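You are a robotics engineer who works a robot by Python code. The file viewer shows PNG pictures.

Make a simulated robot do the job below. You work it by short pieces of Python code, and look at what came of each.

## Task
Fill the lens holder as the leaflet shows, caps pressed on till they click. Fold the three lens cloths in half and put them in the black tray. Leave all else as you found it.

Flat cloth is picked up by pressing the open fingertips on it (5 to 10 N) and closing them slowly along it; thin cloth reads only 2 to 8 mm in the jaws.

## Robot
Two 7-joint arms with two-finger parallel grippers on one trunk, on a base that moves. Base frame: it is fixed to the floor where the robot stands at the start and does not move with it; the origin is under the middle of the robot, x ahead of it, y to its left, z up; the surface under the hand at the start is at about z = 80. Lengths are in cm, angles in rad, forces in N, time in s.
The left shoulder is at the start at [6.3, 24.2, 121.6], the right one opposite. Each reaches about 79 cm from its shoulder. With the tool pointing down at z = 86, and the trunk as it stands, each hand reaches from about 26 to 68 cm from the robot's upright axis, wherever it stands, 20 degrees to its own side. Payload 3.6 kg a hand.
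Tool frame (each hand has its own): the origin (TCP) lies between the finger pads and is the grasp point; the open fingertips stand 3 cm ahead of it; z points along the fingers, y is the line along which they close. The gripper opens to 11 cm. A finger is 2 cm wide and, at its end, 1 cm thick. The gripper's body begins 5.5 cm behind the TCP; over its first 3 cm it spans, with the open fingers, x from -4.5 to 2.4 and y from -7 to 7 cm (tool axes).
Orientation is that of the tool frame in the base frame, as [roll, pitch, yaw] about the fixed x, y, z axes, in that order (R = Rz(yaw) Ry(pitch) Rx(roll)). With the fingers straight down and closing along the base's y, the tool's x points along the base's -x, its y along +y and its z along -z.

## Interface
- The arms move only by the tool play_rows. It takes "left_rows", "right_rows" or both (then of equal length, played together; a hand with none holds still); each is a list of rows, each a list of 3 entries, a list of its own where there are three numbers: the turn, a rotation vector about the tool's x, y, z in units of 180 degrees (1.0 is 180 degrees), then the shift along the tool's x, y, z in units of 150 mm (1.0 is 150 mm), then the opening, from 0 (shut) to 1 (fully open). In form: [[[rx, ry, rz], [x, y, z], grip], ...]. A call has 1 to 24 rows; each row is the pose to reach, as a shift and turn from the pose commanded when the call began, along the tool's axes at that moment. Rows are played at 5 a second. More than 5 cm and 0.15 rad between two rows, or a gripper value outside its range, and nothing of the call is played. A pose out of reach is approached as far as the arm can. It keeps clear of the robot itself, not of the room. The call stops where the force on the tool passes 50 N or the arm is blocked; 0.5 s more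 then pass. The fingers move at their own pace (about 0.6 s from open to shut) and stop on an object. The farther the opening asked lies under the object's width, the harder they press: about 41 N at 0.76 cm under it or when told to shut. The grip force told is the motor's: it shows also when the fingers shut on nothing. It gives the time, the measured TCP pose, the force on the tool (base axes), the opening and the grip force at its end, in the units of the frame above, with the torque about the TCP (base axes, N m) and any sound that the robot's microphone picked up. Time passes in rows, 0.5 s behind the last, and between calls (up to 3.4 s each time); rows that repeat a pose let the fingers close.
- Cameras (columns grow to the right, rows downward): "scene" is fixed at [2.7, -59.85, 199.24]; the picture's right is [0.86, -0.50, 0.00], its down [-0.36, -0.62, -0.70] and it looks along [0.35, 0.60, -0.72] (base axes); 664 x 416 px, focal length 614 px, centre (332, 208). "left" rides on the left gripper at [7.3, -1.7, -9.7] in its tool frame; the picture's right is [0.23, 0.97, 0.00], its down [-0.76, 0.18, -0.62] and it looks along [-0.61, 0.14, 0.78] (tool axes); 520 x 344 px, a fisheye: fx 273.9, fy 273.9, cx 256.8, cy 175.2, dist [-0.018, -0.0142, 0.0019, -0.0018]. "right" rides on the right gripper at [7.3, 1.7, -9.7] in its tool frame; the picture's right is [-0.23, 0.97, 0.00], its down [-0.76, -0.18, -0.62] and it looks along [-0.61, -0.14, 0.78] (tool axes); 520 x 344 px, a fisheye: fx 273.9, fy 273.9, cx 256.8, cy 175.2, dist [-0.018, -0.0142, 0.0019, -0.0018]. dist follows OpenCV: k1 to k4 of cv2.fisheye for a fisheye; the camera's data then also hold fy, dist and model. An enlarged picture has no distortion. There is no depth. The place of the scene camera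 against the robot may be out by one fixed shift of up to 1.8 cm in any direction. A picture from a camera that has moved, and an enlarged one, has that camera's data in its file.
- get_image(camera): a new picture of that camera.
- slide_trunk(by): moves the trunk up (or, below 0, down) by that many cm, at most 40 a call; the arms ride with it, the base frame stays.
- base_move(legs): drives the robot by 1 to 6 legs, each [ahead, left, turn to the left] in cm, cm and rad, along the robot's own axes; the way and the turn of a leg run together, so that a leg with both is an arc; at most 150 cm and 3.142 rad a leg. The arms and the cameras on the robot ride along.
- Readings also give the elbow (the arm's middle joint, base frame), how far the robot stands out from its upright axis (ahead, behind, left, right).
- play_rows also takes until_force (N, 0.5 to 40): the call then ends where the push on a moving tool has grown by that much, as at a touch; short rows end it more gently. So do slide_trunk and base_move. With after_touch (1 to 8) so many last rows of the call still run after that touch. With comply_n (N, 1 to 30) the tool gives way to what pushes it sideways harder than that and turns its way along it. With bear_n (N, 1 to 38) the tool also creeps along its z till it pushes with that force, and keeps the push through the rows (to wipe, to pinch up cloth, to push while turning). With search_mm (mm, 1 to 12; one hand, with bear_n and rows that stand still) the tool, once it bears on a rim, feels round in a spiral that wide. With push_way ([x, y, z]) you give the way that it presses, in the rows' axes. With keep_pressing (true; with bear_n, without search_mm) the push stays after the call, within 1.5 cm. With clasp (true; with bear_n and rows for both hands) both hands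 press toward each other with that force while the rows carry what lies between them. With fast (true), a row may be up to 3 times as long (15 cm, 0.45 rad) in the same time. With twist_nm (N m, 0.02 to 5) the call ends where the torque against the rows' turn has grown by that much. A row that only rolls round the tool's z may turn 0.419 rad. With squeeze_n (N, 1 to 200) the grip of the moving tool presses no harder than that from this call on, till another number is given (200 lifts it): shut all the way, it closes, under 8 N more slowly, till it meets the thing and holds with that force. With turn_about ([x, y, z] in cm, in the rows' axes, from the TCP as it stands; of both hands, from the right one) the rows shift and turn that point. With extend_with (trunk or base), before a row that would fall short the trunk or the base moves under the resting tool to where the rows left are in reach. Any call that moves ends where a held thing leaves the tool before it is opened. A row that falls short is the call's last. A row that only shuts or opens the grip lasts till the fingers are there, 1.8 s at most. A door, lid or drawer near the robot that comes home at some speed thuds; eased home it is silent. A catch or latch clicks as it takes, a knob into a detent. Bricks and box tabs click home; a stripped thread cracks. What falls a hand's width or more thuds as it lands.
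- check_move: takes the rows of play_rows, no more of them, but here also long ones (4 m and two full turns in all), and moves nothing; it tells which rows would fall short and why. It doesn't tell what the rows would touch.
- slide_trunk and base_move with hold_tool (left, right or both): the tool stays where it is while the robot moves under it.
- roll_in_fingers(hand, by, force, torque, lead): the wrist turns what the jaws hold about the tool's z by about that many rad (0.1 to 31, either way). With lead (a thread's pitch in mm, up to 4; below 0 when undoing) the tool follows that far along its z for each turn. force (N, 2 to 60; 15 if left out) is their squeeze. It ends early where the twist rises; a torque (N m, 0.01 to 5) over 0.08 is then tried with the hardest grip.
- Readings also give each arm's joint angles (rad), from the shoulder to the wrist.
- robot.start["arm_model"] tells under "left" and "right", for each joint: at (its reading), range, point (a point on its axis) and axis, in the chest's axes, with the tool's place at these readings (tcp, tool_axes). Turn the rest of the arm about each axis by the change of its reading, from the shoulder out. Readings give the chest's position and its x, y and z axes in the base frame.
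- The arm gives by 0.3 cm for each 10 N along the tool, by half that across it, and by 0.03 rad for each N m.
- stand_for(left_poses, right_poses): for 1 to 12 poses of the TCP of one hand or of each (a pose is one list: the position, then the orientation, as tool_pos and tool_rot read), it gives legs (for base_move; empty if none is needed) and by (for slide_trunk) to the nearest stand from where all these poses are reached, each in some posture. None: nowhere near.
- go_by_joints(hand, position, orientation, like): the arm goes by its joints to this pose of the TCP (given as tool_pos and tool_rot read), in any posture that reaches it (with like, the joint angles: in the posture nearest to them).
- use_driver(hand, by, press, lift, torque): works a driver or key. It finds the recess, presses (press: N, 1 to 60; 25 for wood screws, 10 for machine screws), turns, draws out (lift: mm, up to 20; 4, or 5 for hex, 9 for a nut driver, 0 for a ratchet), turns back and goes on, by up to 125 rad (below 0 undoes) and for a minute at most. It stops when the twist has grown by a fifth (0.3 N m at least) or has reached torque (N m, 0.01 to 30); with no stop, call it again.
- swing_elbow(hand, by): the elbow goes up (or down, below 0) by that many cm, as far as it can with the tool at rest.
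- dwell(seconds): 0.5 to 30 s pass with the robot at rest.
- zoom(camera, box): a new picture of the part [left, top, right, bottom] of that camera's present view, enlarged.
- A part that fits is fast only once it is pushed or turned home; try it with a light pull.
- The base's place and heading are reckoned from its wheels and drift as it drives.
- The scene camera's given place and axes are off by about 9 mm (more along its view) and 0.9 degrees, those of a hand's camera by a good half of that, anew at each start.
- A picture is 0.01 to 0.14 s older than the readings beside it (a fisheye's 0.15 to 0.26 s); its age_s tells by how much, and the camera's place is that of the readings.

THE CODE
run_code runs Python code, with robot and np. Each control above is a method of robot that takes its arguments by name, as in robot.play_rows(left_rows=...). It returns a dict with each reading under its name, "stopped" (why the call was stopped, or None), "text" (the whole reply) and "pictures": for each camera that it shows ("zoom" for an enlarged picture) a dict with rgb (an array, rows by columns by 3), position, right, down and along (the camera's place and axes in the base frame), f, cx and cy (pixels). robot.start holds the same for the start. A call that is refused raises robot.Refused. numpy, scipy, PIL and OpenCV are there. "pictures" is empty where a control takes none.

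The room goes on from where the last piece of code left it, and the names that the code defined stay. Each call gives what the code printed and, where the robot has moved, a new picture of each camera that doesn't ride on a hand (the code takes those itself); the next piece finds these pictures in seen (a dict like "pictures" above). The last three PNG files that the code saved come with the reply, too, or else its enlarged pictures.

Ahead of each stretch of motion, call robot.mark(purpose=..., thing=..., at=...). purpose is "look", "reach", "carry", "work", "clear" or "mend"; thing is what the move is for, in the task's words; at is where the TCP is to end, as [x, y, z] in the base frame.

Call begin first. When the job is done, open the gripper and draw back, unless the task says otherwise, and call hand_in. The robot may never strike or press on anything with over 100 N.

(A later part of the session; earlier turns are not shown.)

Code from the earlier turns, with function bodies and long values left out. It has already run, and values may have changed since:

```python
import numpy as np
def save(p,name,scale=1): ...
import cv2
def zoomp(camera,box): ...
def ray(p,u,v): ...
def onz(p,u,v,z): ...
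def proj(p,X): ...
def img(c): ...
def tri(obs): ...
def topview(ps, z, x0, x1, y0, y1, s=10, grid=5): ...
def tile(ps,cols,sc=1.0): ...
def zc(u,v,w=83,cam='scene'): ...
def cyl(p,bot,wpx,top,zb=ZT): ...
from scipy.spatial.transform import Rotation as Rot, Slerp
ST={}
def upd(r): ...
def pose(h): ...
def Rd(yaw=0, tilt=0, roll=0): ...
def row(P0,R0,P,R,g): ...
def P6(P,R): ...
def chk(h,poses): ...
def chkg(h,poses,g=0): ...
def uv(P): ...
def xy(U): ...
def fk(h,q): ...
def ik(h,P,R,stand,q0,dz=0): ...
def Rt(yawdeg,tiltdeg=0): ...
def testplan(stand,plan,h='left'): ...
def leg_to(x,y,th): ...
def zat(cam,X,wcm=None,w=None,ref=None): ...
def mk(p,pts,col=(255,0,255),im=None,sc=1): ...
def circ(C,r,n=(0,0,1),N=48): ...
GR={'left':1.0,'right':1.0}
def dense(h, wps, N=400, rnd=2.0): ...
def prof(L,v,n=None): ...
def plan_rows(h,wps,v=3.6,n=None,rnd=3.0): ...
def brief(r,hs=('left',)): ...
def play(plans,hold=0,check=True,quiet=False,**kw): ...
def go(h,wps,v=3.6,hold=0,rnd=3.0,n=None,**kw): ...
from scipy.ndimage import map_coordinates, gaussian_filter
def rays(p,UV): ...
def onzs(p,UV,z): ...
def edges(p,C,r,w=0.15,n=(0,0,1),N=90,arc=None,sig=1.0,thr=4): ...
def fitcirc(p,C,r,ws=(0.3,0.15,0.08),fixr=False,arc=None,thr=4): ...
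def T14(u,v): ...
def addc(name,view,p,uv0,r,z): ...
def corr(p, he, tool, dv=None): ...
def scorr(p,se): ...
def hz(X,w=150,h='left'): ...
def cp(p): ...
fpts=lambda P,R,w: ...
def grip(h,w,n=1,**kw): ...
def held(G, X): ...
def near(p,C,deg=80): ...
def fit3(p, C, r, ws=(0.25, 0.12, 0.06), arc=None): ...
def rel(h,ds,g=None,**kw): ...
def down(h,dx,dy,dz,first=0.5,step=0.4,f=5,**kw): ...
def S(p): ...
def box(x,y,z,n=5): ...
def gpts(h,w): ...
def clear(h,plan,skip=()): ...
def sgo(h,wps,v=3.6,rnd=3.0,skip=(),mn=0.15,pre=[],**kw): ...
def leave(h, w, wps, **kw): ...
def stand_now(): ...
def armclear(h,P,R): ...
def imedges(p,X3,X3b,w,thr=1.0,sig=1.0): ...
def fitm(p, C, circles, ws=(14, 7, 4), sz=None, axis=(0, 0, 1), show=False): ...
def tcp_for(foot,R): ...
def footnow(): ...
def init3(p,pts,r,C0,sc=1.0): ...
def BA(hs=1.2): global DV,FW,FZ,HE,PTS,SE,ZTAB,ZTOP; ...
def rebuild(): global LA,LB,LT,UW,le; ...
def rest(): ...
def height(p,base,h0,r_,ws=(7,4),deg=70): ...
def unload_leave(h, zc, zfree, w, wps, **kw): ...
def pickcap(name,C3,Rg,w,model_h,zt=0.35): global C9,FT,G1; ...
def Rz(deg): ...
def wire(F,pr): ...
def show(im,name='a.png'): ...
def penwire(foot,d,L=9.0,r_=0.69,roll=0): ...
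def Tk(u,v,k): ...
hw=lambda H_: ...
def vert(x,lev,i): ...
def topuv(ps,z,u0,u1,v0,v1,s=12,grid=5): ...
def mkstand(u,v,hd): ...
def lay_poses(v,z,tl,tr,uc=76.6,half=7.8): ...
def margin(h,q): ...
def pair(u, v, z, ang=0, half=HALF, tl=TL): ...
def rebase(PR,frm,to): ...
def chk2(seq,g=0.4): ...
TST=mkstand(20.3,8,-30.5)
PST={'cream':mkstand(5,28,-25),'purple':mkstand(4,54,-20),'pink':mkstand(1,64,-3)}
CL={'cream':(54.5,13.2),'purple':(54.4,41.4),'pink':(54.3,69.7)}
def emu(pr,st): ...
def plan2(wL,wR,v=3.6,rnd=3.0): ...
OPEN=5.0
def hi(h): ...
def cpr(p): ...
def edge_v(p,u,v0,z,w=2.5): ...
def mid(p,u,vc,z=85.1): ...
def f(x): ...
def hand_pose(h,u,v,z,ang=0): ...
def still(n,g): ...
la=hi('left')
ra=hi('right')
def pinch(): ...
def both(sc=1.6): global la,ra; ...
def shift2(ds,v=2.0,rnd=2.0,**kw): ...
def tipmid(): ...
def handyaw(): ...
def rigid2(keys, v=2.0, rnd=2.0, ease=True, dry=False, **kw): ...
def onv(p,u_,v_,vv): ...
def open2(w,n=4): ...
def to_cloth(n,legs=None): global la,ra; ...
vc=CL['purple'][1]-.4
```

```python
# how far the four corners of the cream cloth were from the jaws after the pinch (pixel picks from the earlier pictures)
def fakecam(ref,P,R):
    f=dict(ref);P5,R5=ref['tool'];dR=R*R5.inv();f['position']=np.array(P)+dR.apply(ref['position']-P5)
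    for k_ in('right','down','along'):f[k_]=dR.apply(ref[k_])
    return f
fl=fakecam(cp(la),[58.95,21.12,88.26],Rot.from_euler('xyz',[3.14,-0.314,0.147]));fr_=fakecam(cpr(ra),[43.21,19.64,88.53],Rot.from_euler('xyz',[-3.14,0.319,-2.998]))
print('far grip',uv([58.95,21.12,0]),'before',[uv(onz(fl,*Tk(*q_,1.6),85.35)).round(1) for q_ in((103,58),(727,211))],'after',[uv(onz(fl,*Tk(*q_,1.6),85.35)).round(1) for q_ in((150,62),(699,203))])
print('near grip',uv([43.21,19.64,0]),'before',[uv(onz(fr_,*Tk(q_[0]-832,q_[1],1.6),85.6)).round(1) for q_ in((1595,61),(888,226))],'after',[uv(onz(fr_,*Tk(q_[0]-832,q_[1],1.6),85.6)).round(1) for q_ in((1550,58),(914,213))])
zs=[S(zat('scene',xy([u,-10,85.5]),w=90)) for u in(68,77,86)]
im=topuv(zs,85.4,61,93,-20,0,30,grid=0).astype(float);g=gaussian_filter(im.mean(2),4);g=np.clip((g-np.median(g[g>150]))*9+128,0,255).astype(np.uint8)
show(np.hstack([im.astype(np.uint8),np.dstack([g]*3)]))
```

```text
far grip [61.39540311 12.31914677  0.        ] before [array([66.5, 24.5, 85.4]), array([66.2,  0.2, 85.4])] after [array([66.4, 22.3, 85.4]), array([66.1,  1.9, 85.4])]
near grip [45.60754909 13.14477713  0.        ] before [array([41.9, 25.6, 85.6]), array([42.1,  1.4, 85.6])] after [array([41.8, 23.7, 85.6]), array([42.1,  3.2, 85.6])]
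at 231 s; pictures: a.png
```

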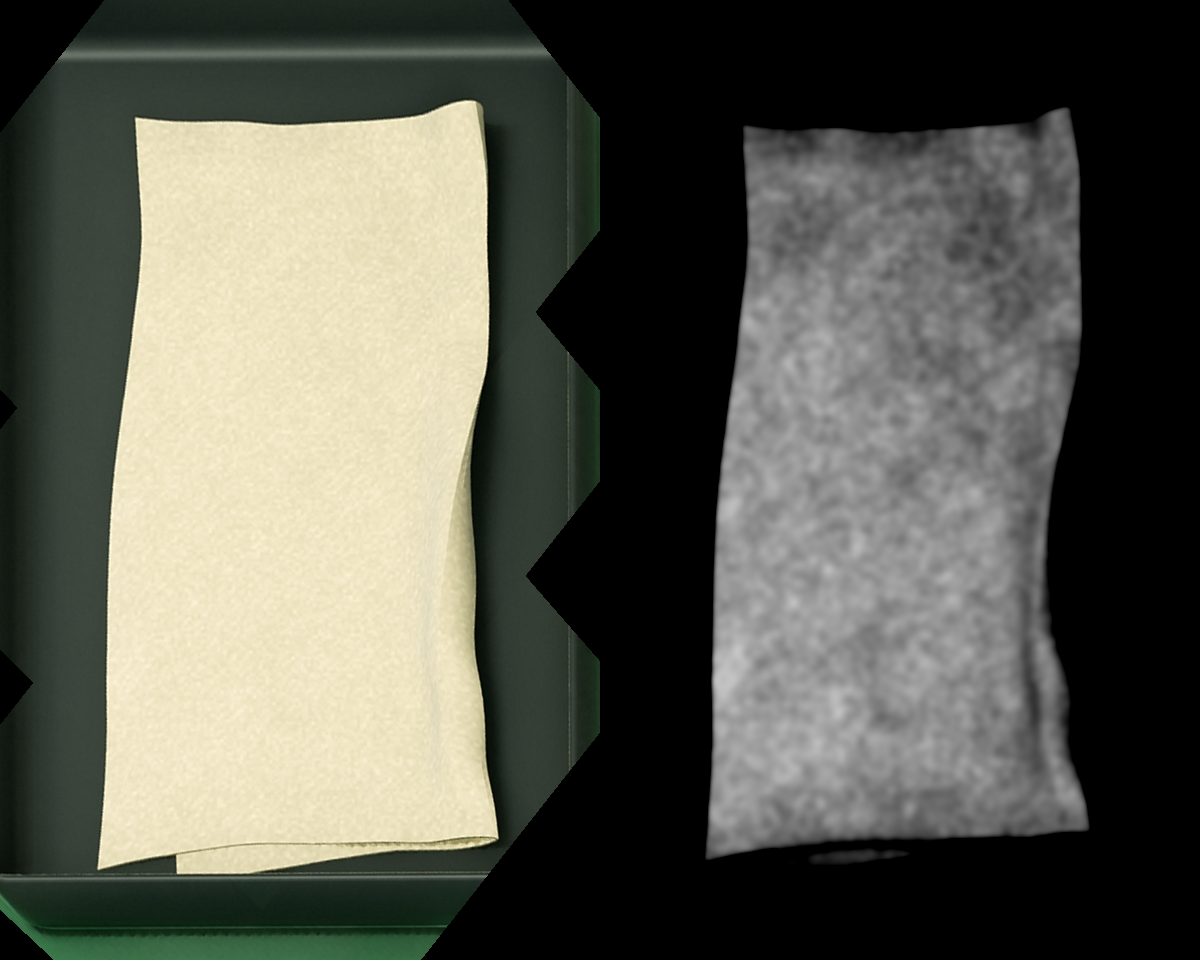

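```python
def pinch_lift(n,GP):
    pl=plan2([(*hand_pose('left',*GP['left'],89),OPEN),(*hand_pose('left',*GP['left'],86.15),OPEN)],[(*hand_pose('right',*GP['right'],89),OPEN),(*hand_pose('right',*GP['right'],86.3),OPEN)],v=2.6)
    assert clear('left',pl['left'])>0.3
    r=play(pl);assert not r['stopped']
    robot.mark(purpose='work',thing=n+' lens cloth',at=ST['left_tool_pos'])
    r=upd(robot.play_rows(left_rows=still(5,OPEN/11),right_rows=still(5,OPEN/11),bear_n=7));brief(r,('left','right'))
    assert r['left_ft_force'][2]>3.5 and r['right_ft_force'][2]>3.5
    r=pinch();im1=both(1.5)
    assert r['left_grip_width']>0.08 and r['right_grip_width']>0.08
    robot.mark(purpose='work',thing=n+' lens cloth',at=(np.array(ST['left_tool_pos'])+[0,0,16.5]).round(1).tolist())
    r=shift2([[0,0,16.5]],v=1.8);rest()
    show(np.vstack([im1,both(1.5)]));show(cv2.resize(zat('scene',xy([*CL[n],95]),w=170)['rgb'],None,fx=1.4,fy=1.4),'b.png')
pinch_lift('purple',{'left':(61.9,40.9),'right':(46.1,42.15)})
```

```text
clear {'table': (1.06, 'fing', 6)}
left t 232.4 pos [54.48, 49.32, 88.8] rot [3.14, -0.314, 0.148] F [-0.2, 0.1, -0.2] M [-0.03, -0.04, 0.0] w 4.86 gf 0.1 elb [34.8, 73.9, 106.4] q [1.145, 0.195, -1.175, 1.269, 1.281, -1.892, -1.241]
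right t 232.4 pos [38.63, 48.22, 88.95] rot [3.141, 0.314, -3.0] F [0.2, -0.2, 0.5] M [0.01, 0.05, 0.01] w 5.02 gf 0.2 elb [23.5, 19.99, 107.32] q [1.208, 0.201, -1.525, 1.77, 1.367, -1.803, 1.763]
  >> left joints allow a turn about the tool's z of: [1.745, -4.538]
  >> right joints allow a turn about the tool's z of: [1.745, -4.712]
  >> stops so far: 1, the hardest at 52 N
  chest [0.48, 53.17, 121.87] stopped None
left t 233.5 pos [54.58, 49.33, 88.31] rot [3.136, -0.316, 0.148] F [-2.0, 0.4, 7.5] M [-0.13, 0.05, -0.02] w 4.86 gf 0.1 elb [34.71, 73.8, 106.31] q [1.138, 0.192, -1.176, 1.25, 1.262, -1.862, -1.262]
right t 233.5 pos [38.76, 48.27, 88.53] rot [-3.142, 0.317, -3.0] F [0.4, -0.8, 8.7] M [-0.04, 0.05, 0.01] w 5.02 gf 0.2 elb [23.41, 20.1, 106.99] q [1.197, 0.195, -1.527, 1.752, 1.347, -1.787, 1.745]
  >> left joints allow a turn about the tool's z of: [1.745, -4.712]
  >> right joints allow a turn about the tool's z of: [1.745, -4.712]
  >> stops so far: 1, the hardest at 52 N
  chest [0.31, 53.17, 121.92] stopped None
left t 243.5 pos [54.64, 49.29, 88.32] rot [3.14, -0.321, 0.144] F [-1.6, -1.1, 8.1] M [-0.03, -0.04, 0.01] w 0.72 gf 16.1 elb [34.7, 73.7, 106.3] q [1.14, 0.188, -1.178, 1.244, 1.258, -1.862, -1.267]
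right t 243.5 pos [38.79, 48.31, 88.53] rot [-3.141, 0.32, -2.995] F [1.2, -0.7, 7.2] M [-0.02, 0.04, 0.0] w 0.8 gf 22.9 elb [23.41, 20.21, 107.01] q [1.197, 0.195, -1.525, 1.751, 1.347, -1.785, 1.74]
  >> left joints allow a turn about the tool's z of: [1.745, -4.538]
  >> right joints allow a turn about the tool's z of: [1.745, -4.712]
  >> stops so far: 1, the hardest at 52 N
  chest [0.31, 53.17, 121.9] stopped None
left t 246.7 pos [54.76, 49.4, 104.36] rot [3.142, -0.312, 0.145] F [-0.3, 0.2, -0.2] M [-0.03, -0.01, -0.02] w 0.19 gf 41.0 elb [37.91, 74.02, 114.31] q [1.408, 0.218, -1.107, 1.388, 1.737, -2.311, -0.983]
right t 246.7 pos [38.94, 48.3, 104.75] rot [-3.14, 0.312, -2.995] F [0.2, 0.0, 0.3] M [0.0, 0.03, 0.0] w 0.67 gf 17.4 elb [26.79, 19.61, 118.2] q [1.566, 0.187, -1.407, 1.871, 1.869, -2.033, 1.948]
  >> left joints allow a turn about the tool's z of: [2.094, -4.014]
  >> right joints allow a turn about the tool's z of: [1.047, -5.236]
  >> stops so far: 1, the hardest at 52 N
  chest [0.48, 53.16, 121.89] stopped None
at 248 s; pictures: scene, a.png, b.png
```

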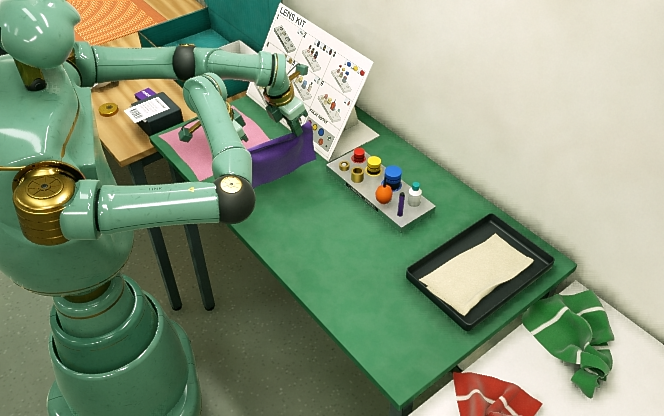

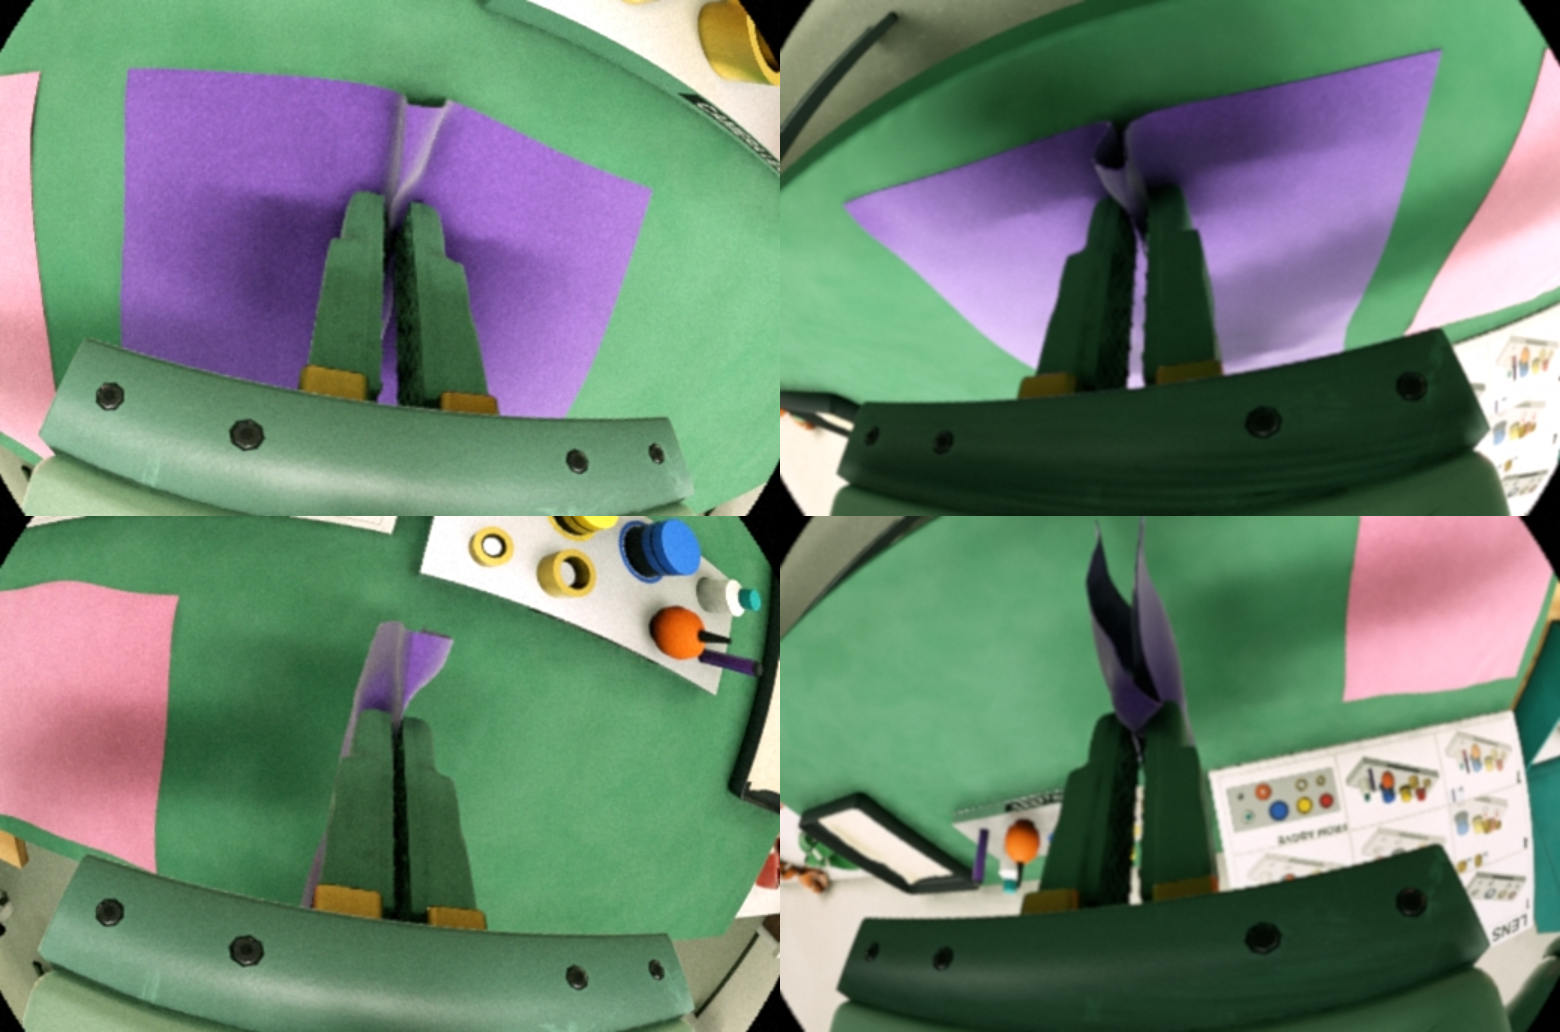

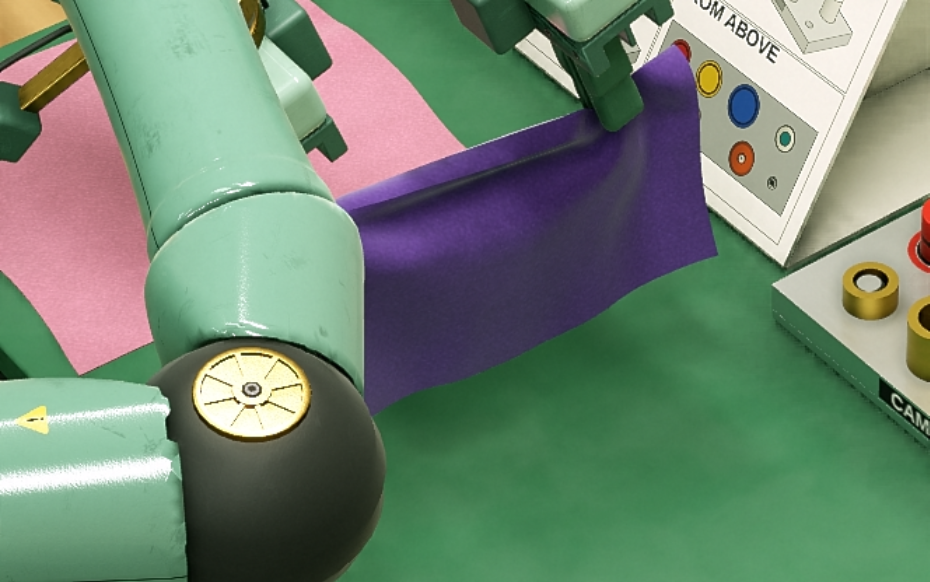

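```python
def legs_via(sts):
    keep=ST['robot x, y, heading'];L=[]
    for s_ in sts: L.append(leg_to(*s_));ST['robot x, y, heading']=list(s_)
    ST['robot x, y, heading']=keep;return L
def to_tray(n,via):
    robot.mark(purpose='carry',thing=n+' lens cloth',at=pair(77.6,-15,87.3)['left'][0].round(1).tolist())
    r=upd(robot.base_move(legs=legs_via(via+[TST])));brief(r,('left','right'));print(r['robot x, y, heading'],np.round(TST,3));rest()
    im=both(1.44);print(tipmid(),handyaw())
    show(tile([topuv(cp(la),87.5,50,100,-35,15,15),topuv(cpr(ra),87.5,50,100,-35,15,15),im[:,:749],im[:,749:]],2))
to_tray('purple',[mkstand(6,23,-24)])
```

```text
left t 253.0 pos [75.48, -2.96, 104.41] rot [3.14, -0.312, -0.023] F [-0.2, 0.6, -0.4] M [-0.06, -0.01, 0.01] w 0.19 gf 41.1 elb [63.0, 24.18, 114.28] q [1.408, 0.218, -1.107, 1.388, 1.738, -2.311, -0.981]
right t 253.0 pos [59.68, -1.36, 104.75] rot [-3.138, 0.314, 3.119] F [0.0, -0.1, 0.1] M [0.01, -0.01, 0.0] w 0.67 gf 17.4 elb [42.99, -27.61, 118.19] q [1.566, 0.187, -1.407, 1.871, 1.868, -2.033, 1.948]
  >> stops so far: 1, the hardest at 52 N
  chest [22.57, 9.9, 121.9] stopped None
[18.23, 11.34, -0.383] [18.92  10.868 -0.386]
[ 67.42614295 -12.15255557 101.88763408] -9.68765858961334
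at 254 s; pictures: scene, a.png
```

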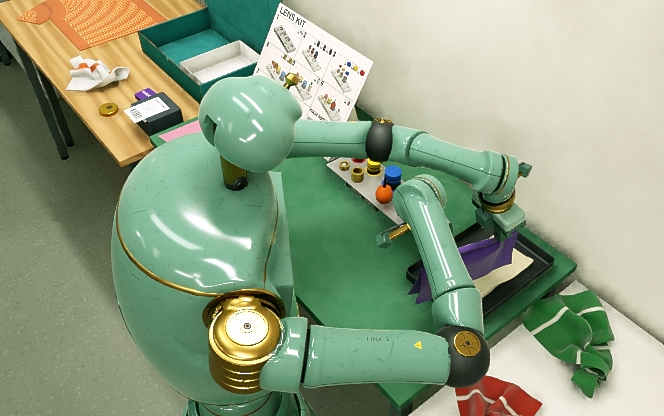

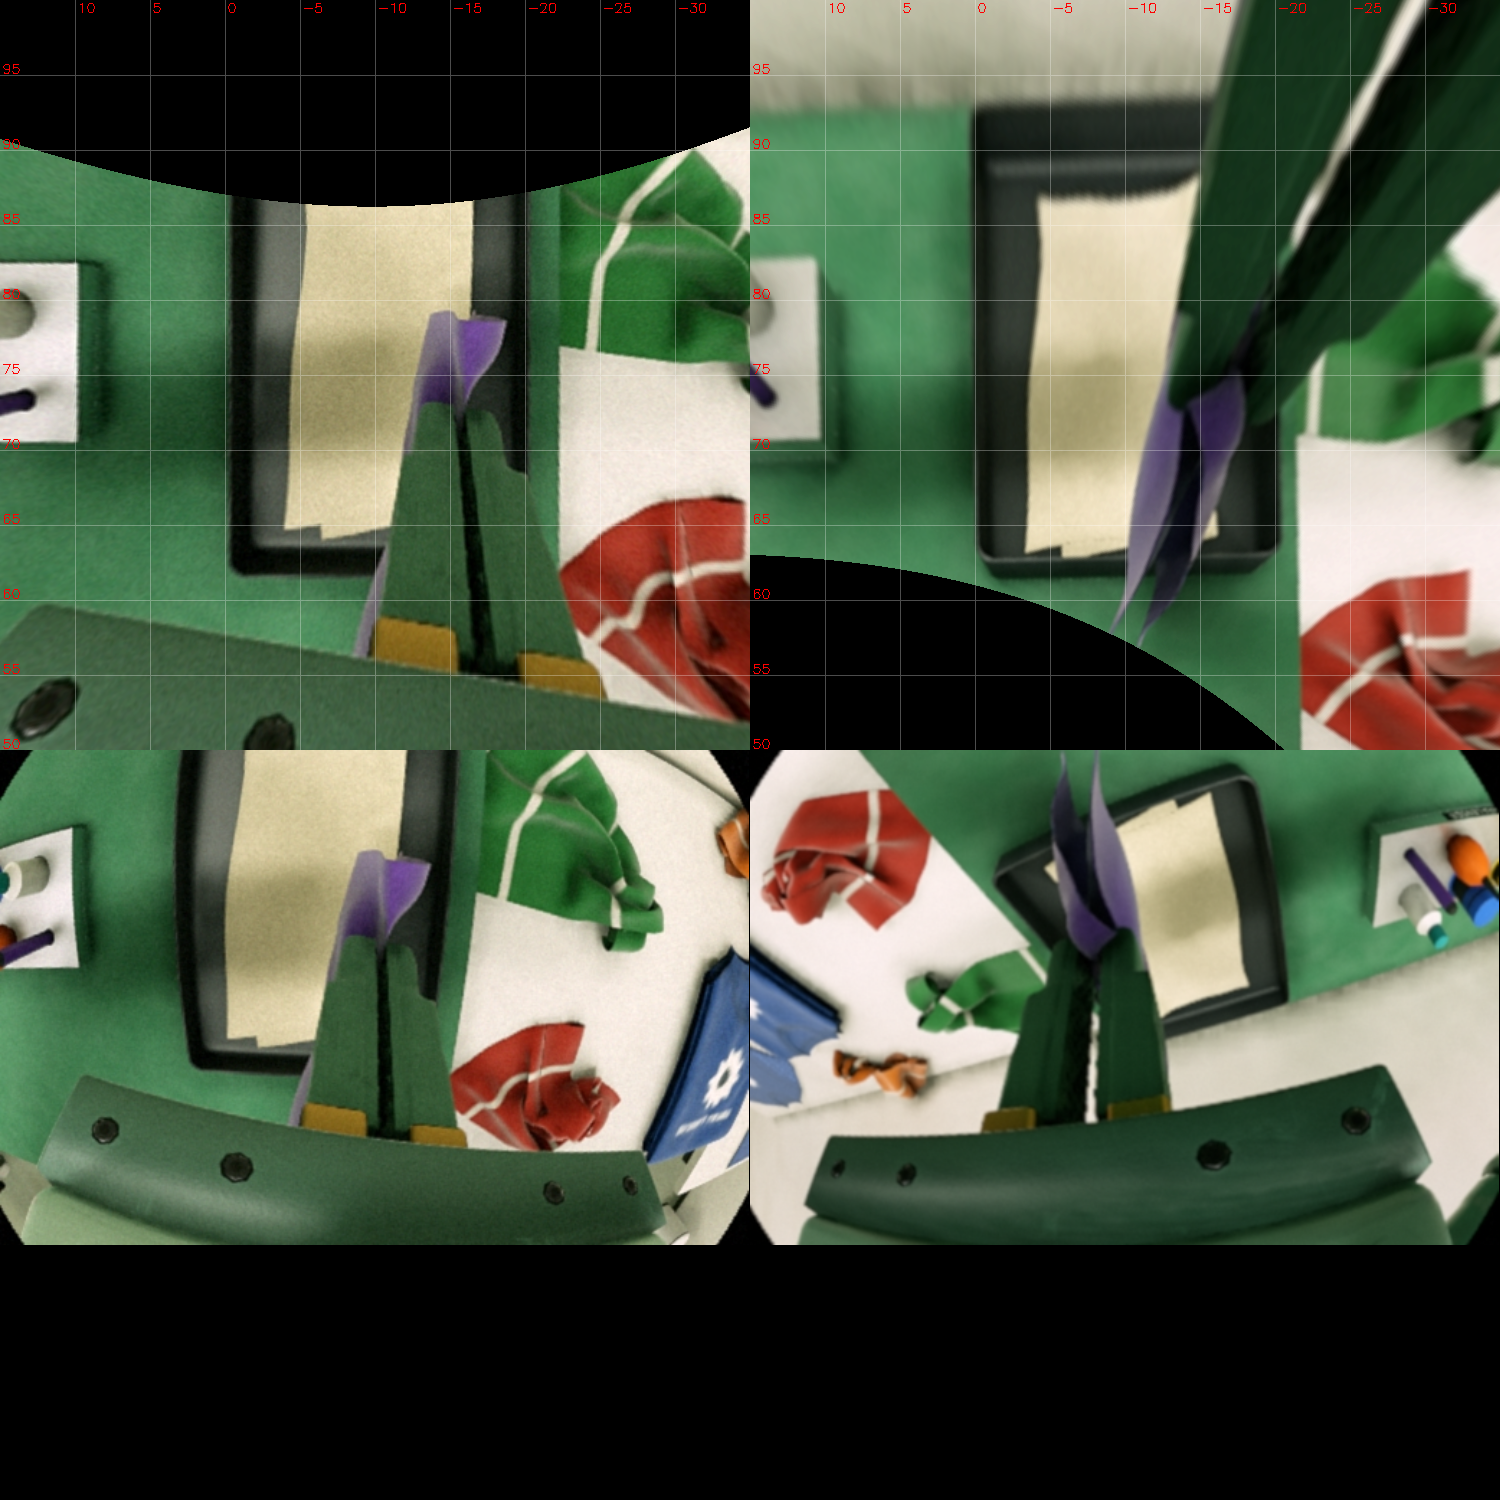

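```python
def lay(uc,dv,dz):
    dA=-handyaw()+0.5
    keys1=[(uc-1.0,-3.0+dv,101.2,dA),(uc,-1.7+dv,98.3+dz,dA)]
    keys2=[(uc,-2.8+dv,96.9+dz,0),(uc,-7.3+dv,94.5+dz,0),(uc,-13.8+dv,88.4+dz,0),(uc,-14.8+dv,87.3+dz,0)]
    pl=rigid2(keys1+[k[:3]+(dA,) for k in keys2],v=3.0,dry=True)
    c=robot.check_move(**{h+'_rows':[row(*pose(h),*x) for x in pl[h]] for h in pl})['text'];print(c)
    qq,e,_=ik('left',*pl['left'][-1][:2],stand_now(),np.array(ST['left_joint angles']));print('end posture',qq.round(2),e)
    assert 'every row' in c and qq[3]>0.3
    r=rigid2(keys1,v=2.0);assert not r['stopped'];rest()
    r=rigid2(keys2,v=1.2,rnd=1.2);rest()
    show(both());show(cv2.resize(zat('scene',xy([77,-10,87]),w=200)['rgb'],None,fx=1.5,fy=1.5),'b.png')
lay(77.3,-0.1,0.2)
```

```text
every row is in reach
end posture [ 1.42 -0.11 -1.33  0.32  1.38 -1.45 -1.69] 0.0011879234439907199
left t 257.1 pos [83.81, 9.96, 101.02] rot [3.142, -0.31, 0.155] F [-0.2, 0.5, 0.0] M [-0.06, 0.01, -0.02] w 0.19 gf 40.5 elb [63.3, 33.09, 112.39] q [1.309, 0.496, -1.012, 1.384, 1.616, -2.173, -1.176]
right t 257.1 pos [68.01, 8.77, 101.33] rot [-3.136, 0.314, -2.988] F [0.6, 0.0, 0.3] M [-0.01, 0.08, -0.01] w 0.67 gf 17.5 elb [46.01, -15.69, 115.19] q [1.456, -0.208, -1.361, 1.295, 1.628, -1.892, 1.503]
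  >> left joints allow a turn about the tool's z of: [1.745, -4.189]
  >> right joints allow a turn about the tool's z of: [1.571, -4.363]
  >> stops so far: 1, the hardest at 52 N
  chest [22.65, 9.84, 121.82] stopped None
left t 261.3 pos [85.69, -3.04, 90.07] rot [3.138, -0.314, 0.155] F [-0.1, 0.0, 0.2] M [0.01, 0.04, -0.01] w 0.19 gf 41.2 elb [59.1, 15.8, 112.91] q [1.363, -0.075, -1.115, 0.435, 1.187, -1.543, -1.635]
right t 261.3 pos [69.94, -4.26, 90.31] rot [-3.138, 0.314, -2.99] F [0.5, -0.2, 0.5] M [0.03, 0.07, 0.0] w 0.67 gf 17.0 elb [42.01, -23.82, 108.7] q [1.248, 0.084, -1.365, 1.312, 1.393, -1.621, 1.141]
  >> left joints allow a turn about the tool's z of: [1.396, -4.712]
  >> right joints allow a turn about the tool's z of: [1.92, -4.014]
  >> stops so far: 1, the hardest at 52 N
  chest [22.65, 9.84, 121.82] stopped None
at 262 s; pictures: scene, a.png, b.png
```

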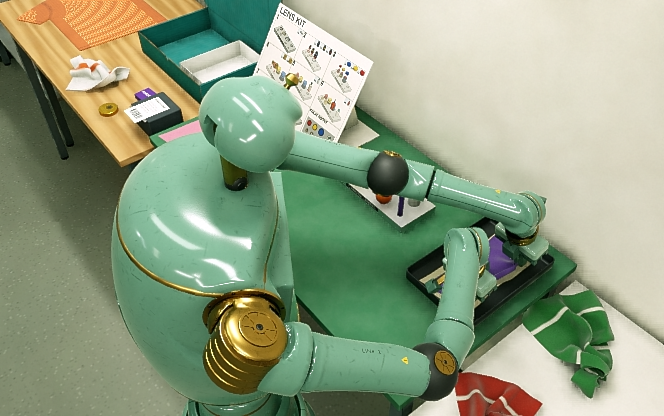

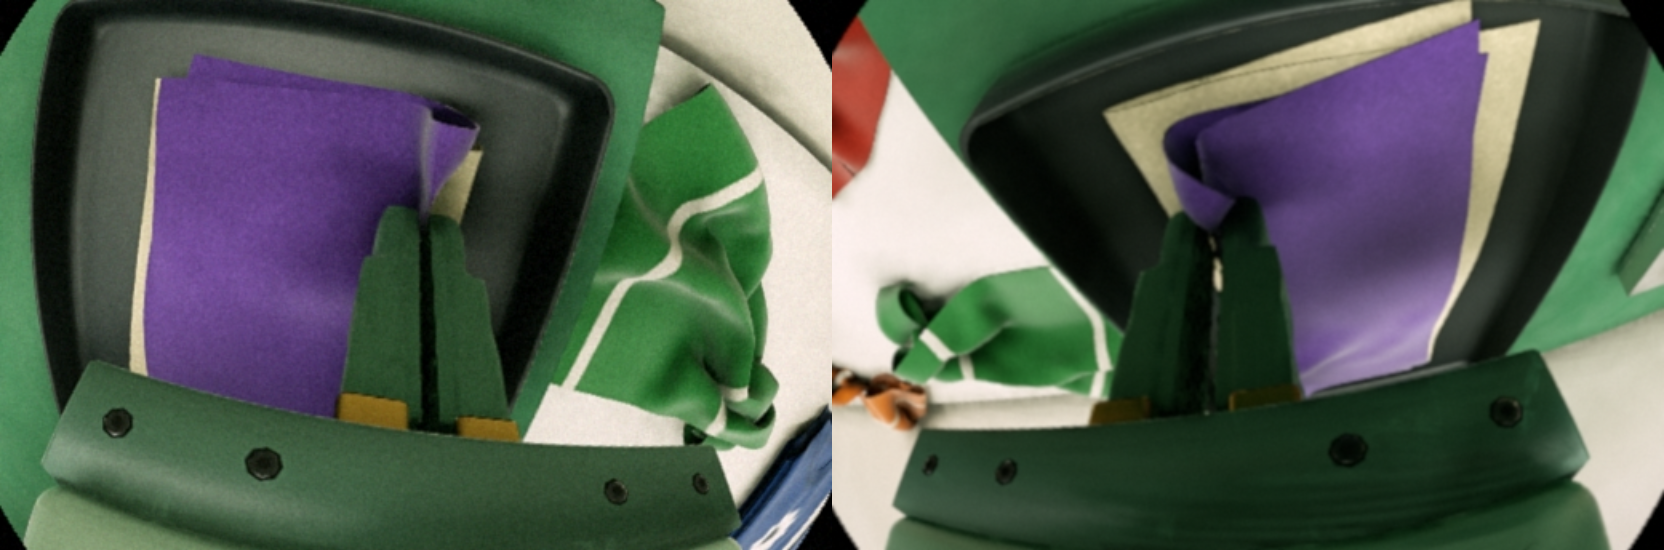

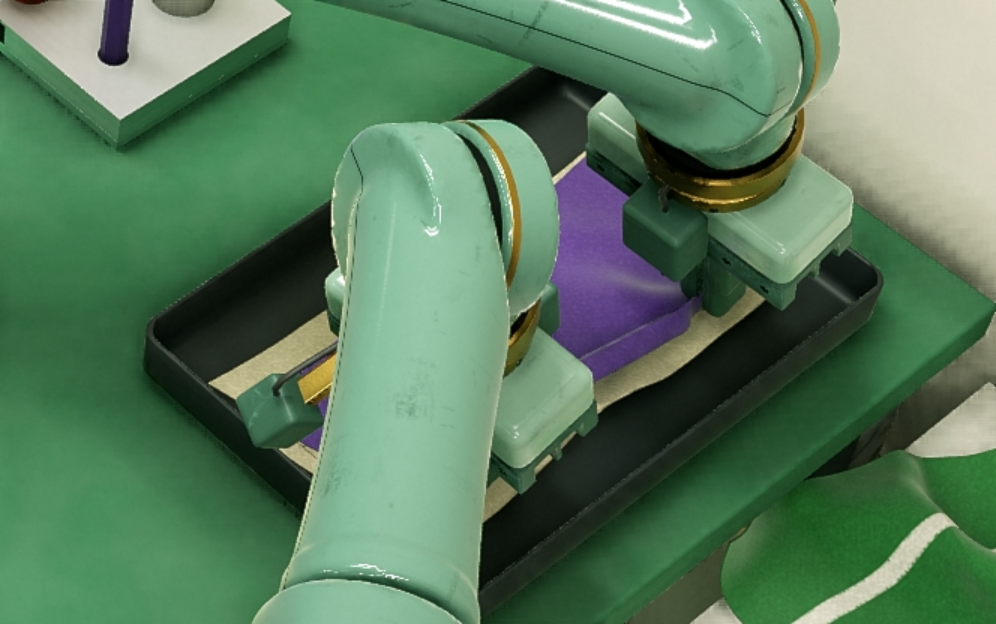

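```python
robot.mark(purpose='clear',thing='purple lens cloth',at=ST['left_tool_pos'])
open2(4.0);rest()
show(both());show(cv2.resize(zat('scene',xy([77,-10,87]),w=200)['rgb'],None,fx=1.5,fy=1.5),'b.png')
```

```text
left t 262.9 pos [85.8, -3.04, 90.07] rot [3.14, -0.311, 0.155] F [-0.2, 0.1, 0.2] M [-0.03, -0.01, 0.0] w 3.97 gf 0.0 elb [58.91, 15.31, 113.2] q [1.374, -0.093, -1.114, 0.391, 1.185, -1.525, -1.66]
right t 262.9 pos [69.98, -4.18, 90.37] rot [-3.14, 0.312, -2.99] F [0.4, 0.0, 0.3] M [0.0, 0.07, 0.0] w 3.97 gf 0.2 elb [42.0, -23.68, 108.8] q [1.25, 0.08, -1.365, 1.309, 1.396, -1.623, 1.14]
  >> left joints allow a turn about the tool's z of: [1.396, -4.712]
  >> right joints allow a turn about the tool's z of: [1.92, -4.014]
  >> stops so far: 1, the hardest at 52 N
  chest [22.65, 9.83, 121.82] stopped None
at 263 s; pictures: scene, a.png, b.png
```

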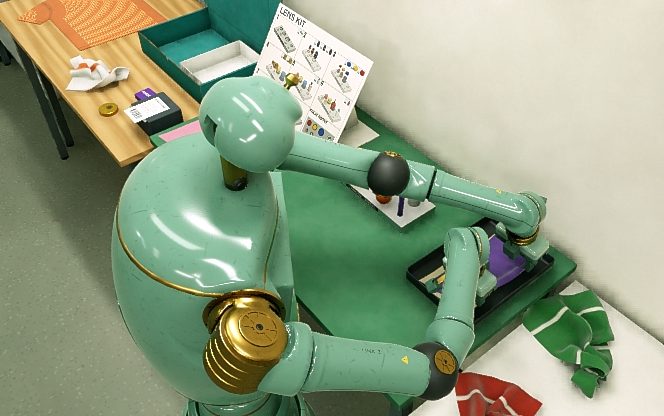

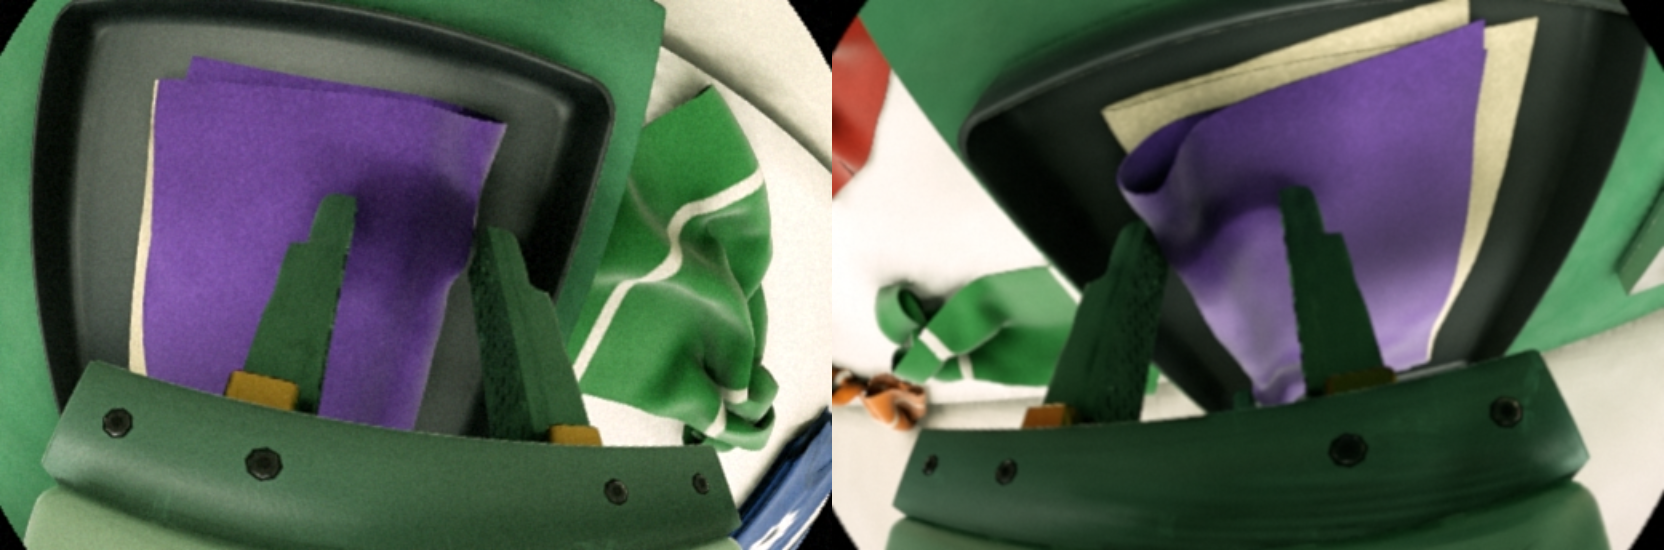

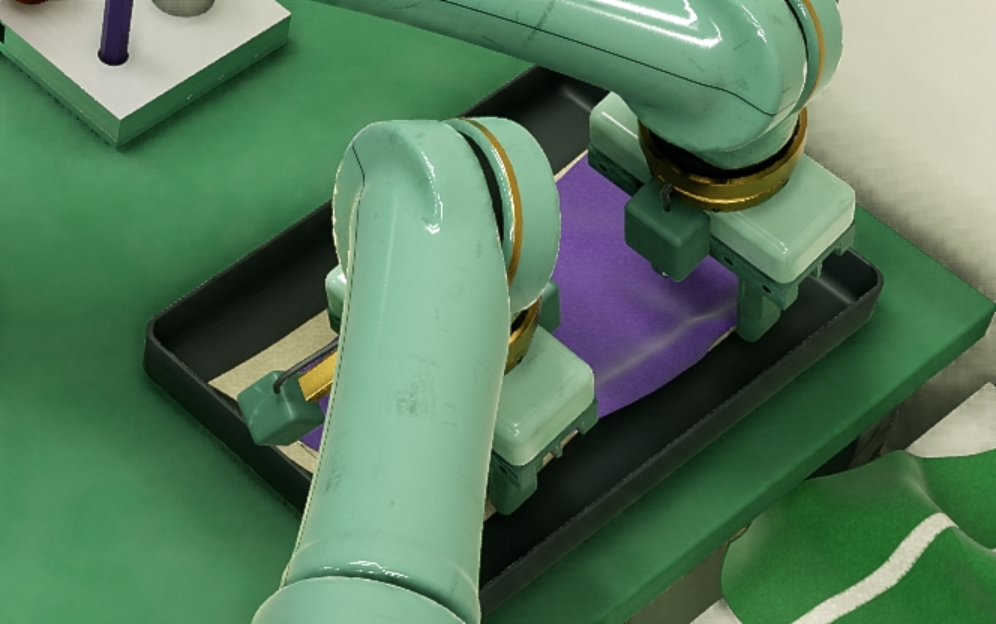

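```python
to_cloth('pink',legs=lambda:legs_via([mkstand(6,26,-22),PST['pink']]))
vc=CL['pink'][1]-.6
for u in(64,62.1,60):mid(cp(la),u,vc,85.2)
for u in(45,46.3,48):mid(cpr(ra),u,vc+.8,85.4)
```

```text
left t 265.6 pos [77.12, -2.91, 100.62] rot [-3.135, -0.312, -0.331] F [-0.2, 0.0, -0.2] M [-0.01, -0.01, 0.0] w 4.98 gf 0.1 elb [62.18, 25.2, 110.92] q [1.29, 0.237, -1.023, 1.37, 1.539, -2.129, -1.477]
right t 265.6 pos [62.04, 2.19, 100.53] rot [-3.138, 0.319, 2.817] F [0.1, 0.0, 0.4] M [0.01, 0.03, -0.01] w 5.07 gf 0.1 elb [44.9, -22.31, 116.49] q [1.518, 0.007, -1.494, 1.669, 1.773, -2.049, 2.248]
  >> left joints allow a turn about the tool's z of: [1.396, -4.538]
  >> right joints allow a turn about the tool's z of: [0.698, -3.491]
  >> stops so far: 1, the hardest at 52 N
  chest [22.65, 9.83, 121.82] stopped None
left t 270.4 pos [50.65, 77.17, 100.65] rot [-3.138, -0.316, 0.14] F [-1.0, 0.0, -0.4] M [-0.01, -0.13, 0.01] w 4.98 gf 0.1 elb [24.71, 95.5, 110.9] q [1.29, 0.237, -1.023, 1.374, 1.538, -2.126, -1.477]
right t 270.4 pos [34.96, 74.95, 100.57] rot [-3.138, 0.32, -2.997] F [-0.2, 0.0, 0.3] M [0.0, -0.01, -0.01] w 5.07 gf 0.1 elb [30.81, 45.29, 116.5] q [1.518, 0.007, -1.492, 1.667, 1.773, -2.049, 2.246]
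  >> stops so far: 1, the hardest at 52 N
  chest [-3.7, 63.88, 121.83] stopped None
[-7.91, 63.78, 0.089] [-8.321 63.465  0.094]
u 64 edges 81.00 56.45 width 24.55 mid 68.72
u 62.1 edges 80.89 56.45 width 24.44 mid 68.67
u 60 edges 80.85 56.38 width 24.48 mid 68.61
u 45 edges 83.88 57.64 width 26.24 mid 70.76
u 46.3 edges 82.16 57.57 width 24.58 mid 69.86
u 48 edges 82.16 57.43 width 24.73 mid 69.79
at 271 s; pictures: scene, a.png, b.png
```

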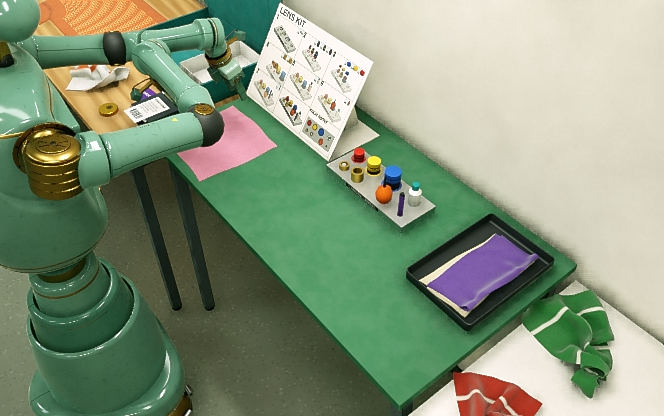

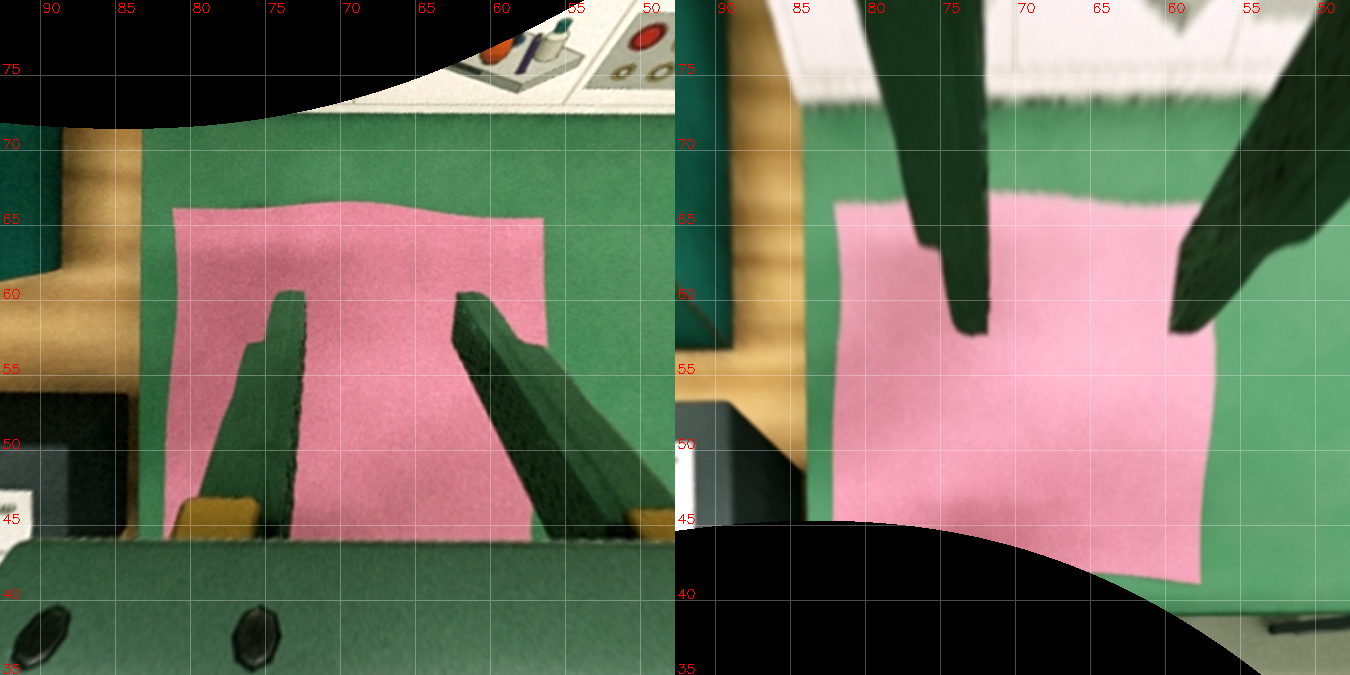

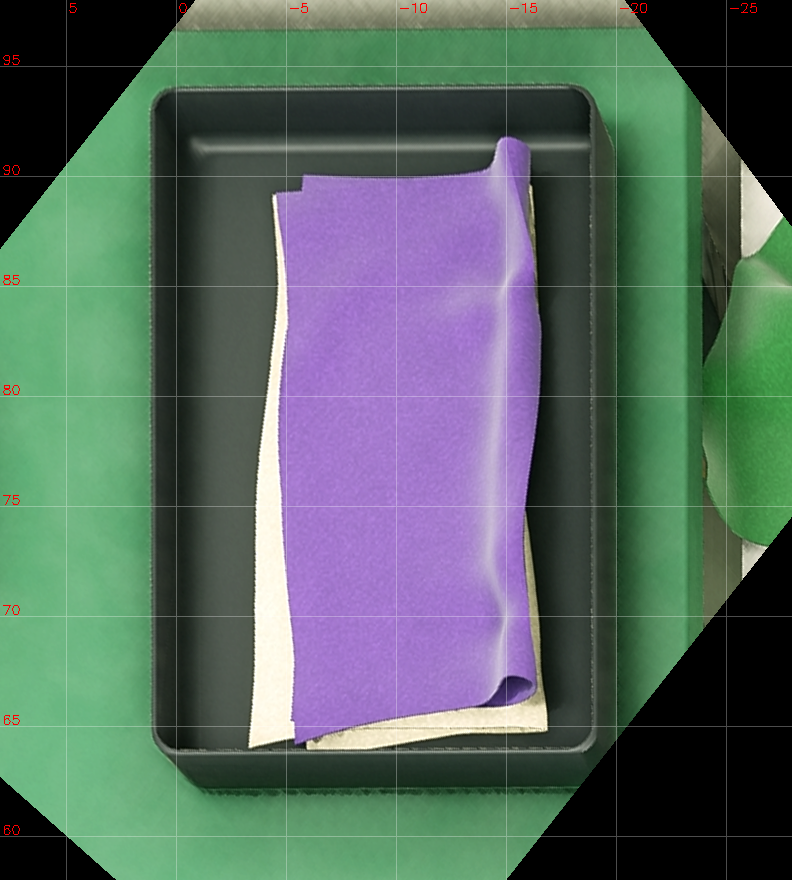

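```python
pinch_lift('pink',{'left':(61.55,68.95),'right':(45.75,70.2)})
```

```text
clear {'table': (1.06, 'fing', 6)}
left t 272.7 pos [49.98, 76.98, 88.85] rot [3.141, -0.314, 0.148] F [-0.3, 0.1, 0.3] M [-0.04, -0.01, 0.0] w 4.98 gf 0.1 elb [22.19, 94.89, 105.6] q [1.105, 0.229, -1.091, 1.285, 1.241, -1.803, -1.642]
right t 272.7 pos [34.1, 75.93, 88.99] rot [-3.141, 0.319, -2.997] F [0.2, 0.1, 0.4] M [-0.03, 0.04, 0.0] w 5.07 gf 0.0 elb [28.4, 46.19, 109.21] q [1.285, -0.03, -1.609, 1.543, 1.429, -1.847, 2.126]
  >> left joints allow a turn about the tool's z of: [1.396, -2.618]
  >> right joints allow a turn about the tool's z of: [0.873, -3.491]
  >> stops so far: 1, the hardest at 52 N
  chest [-3.67, 63.85, 121.83] stopped None
left t 274.1 pos [50.13, 77.08, 88.35] rot [3.14, -0.314, 0.147] F [-3.8, 2.5, 7.5] M [-0.11, 0.04, -0.07] w 4.96 gf 0.1 elb [22.2, 94.8, 105.39] q [1.1, 0.223, -1.093, 1.26, 1.225, -1.775, -1.667]
right t 274.1 pos [34.29, 76.02, 88.52] rot [3.14, 0.318, -2.993] F [-1.2, 0.0, 6.3] M [0.0, 0.07, 0.01] w 5.0 gf 0.0 elb [28.3, 46.19, 108.91] q [1.274, -0.031, -1.607, 1.522, 1.414, -1.827, 2.1]
  >> left joints allow a turn about the tool's z of: [1.396, -2.793]
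  >> right joints allow a turn about the tool's z of: [0.873, -3.491]
  >> stops so far: 1, the hardest at 52 N
  chest [-3.82, 63.85, 121.87] stopped None
left t 283.9 pos [50.23, 77.01, 88.34] rot [-3.14, -0.316, 0.145] F [-1.6, 0.5, 6.6] M [-0.03, -0.03, -0.01] w 0.78 gf 19.6 elb [22.2, 94.69, 105.5] q [1.101, 0.222, -1.094, 1.257, 1.222, -1.775, -1.669]
right t 283.9 pos [34.35, 75.99, 88.52] rot [3.14, 0.321, -2.997] F [0.7, 0.6, 8.0] M [-0.02, 0.02, 0.0] w 0.19 gf 40.7 elb [28.31, 46.31, 108.89] q [1.274, -0.031, -1.607, 1.522, 1.412, -1.829, 2.103]
  >> left joints allow a turn about the tool's z of: [1.396, -2.793]
  >> right joints allow a turn about the tool's z of: [0.873, -3.491]
  >> stops so far: 1, the hardest at 52 N
  chest [-3.77, 63.83, 121.86] stopped None
left t 286.6 pos [50.33, 77.08, 104.4] rot [-3.135, -0.312, 0.145] F [-1.3, 0.1, 0.1] M [-0.03, -0.06, -0.02] w 0.74 gf 18.7 elb [25.42, 95.69, 113.1] q [1.368, 0.243, -1.026, 1.395, 1.665, -2.227, -1.386]
right t 286.6 pos [34.56, 76.06, 104.74] rot [-3.138, 0.316, -2.997] F [0.9, 0.1, 0.6] M [-0.02, 0.07, 0.0] w 0.19 gf 41.1 elb [30.92, 46.6, 119.82] q [1.625, -0.033, -1.464, 1.639, 1.904, -2.089, 2.281]
  >> left joints allow a turn about the tool's z of: [1.571, -4.363]
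  >> right joints allow a turn about the tool's z of: [0.873, -3.316]
  >> stops so far: 1, the hardest at 52 N
  chest [-3.62, 63.87, 121.77] stopped None
at 288 s; pictures: scene, a.png, b.png
```

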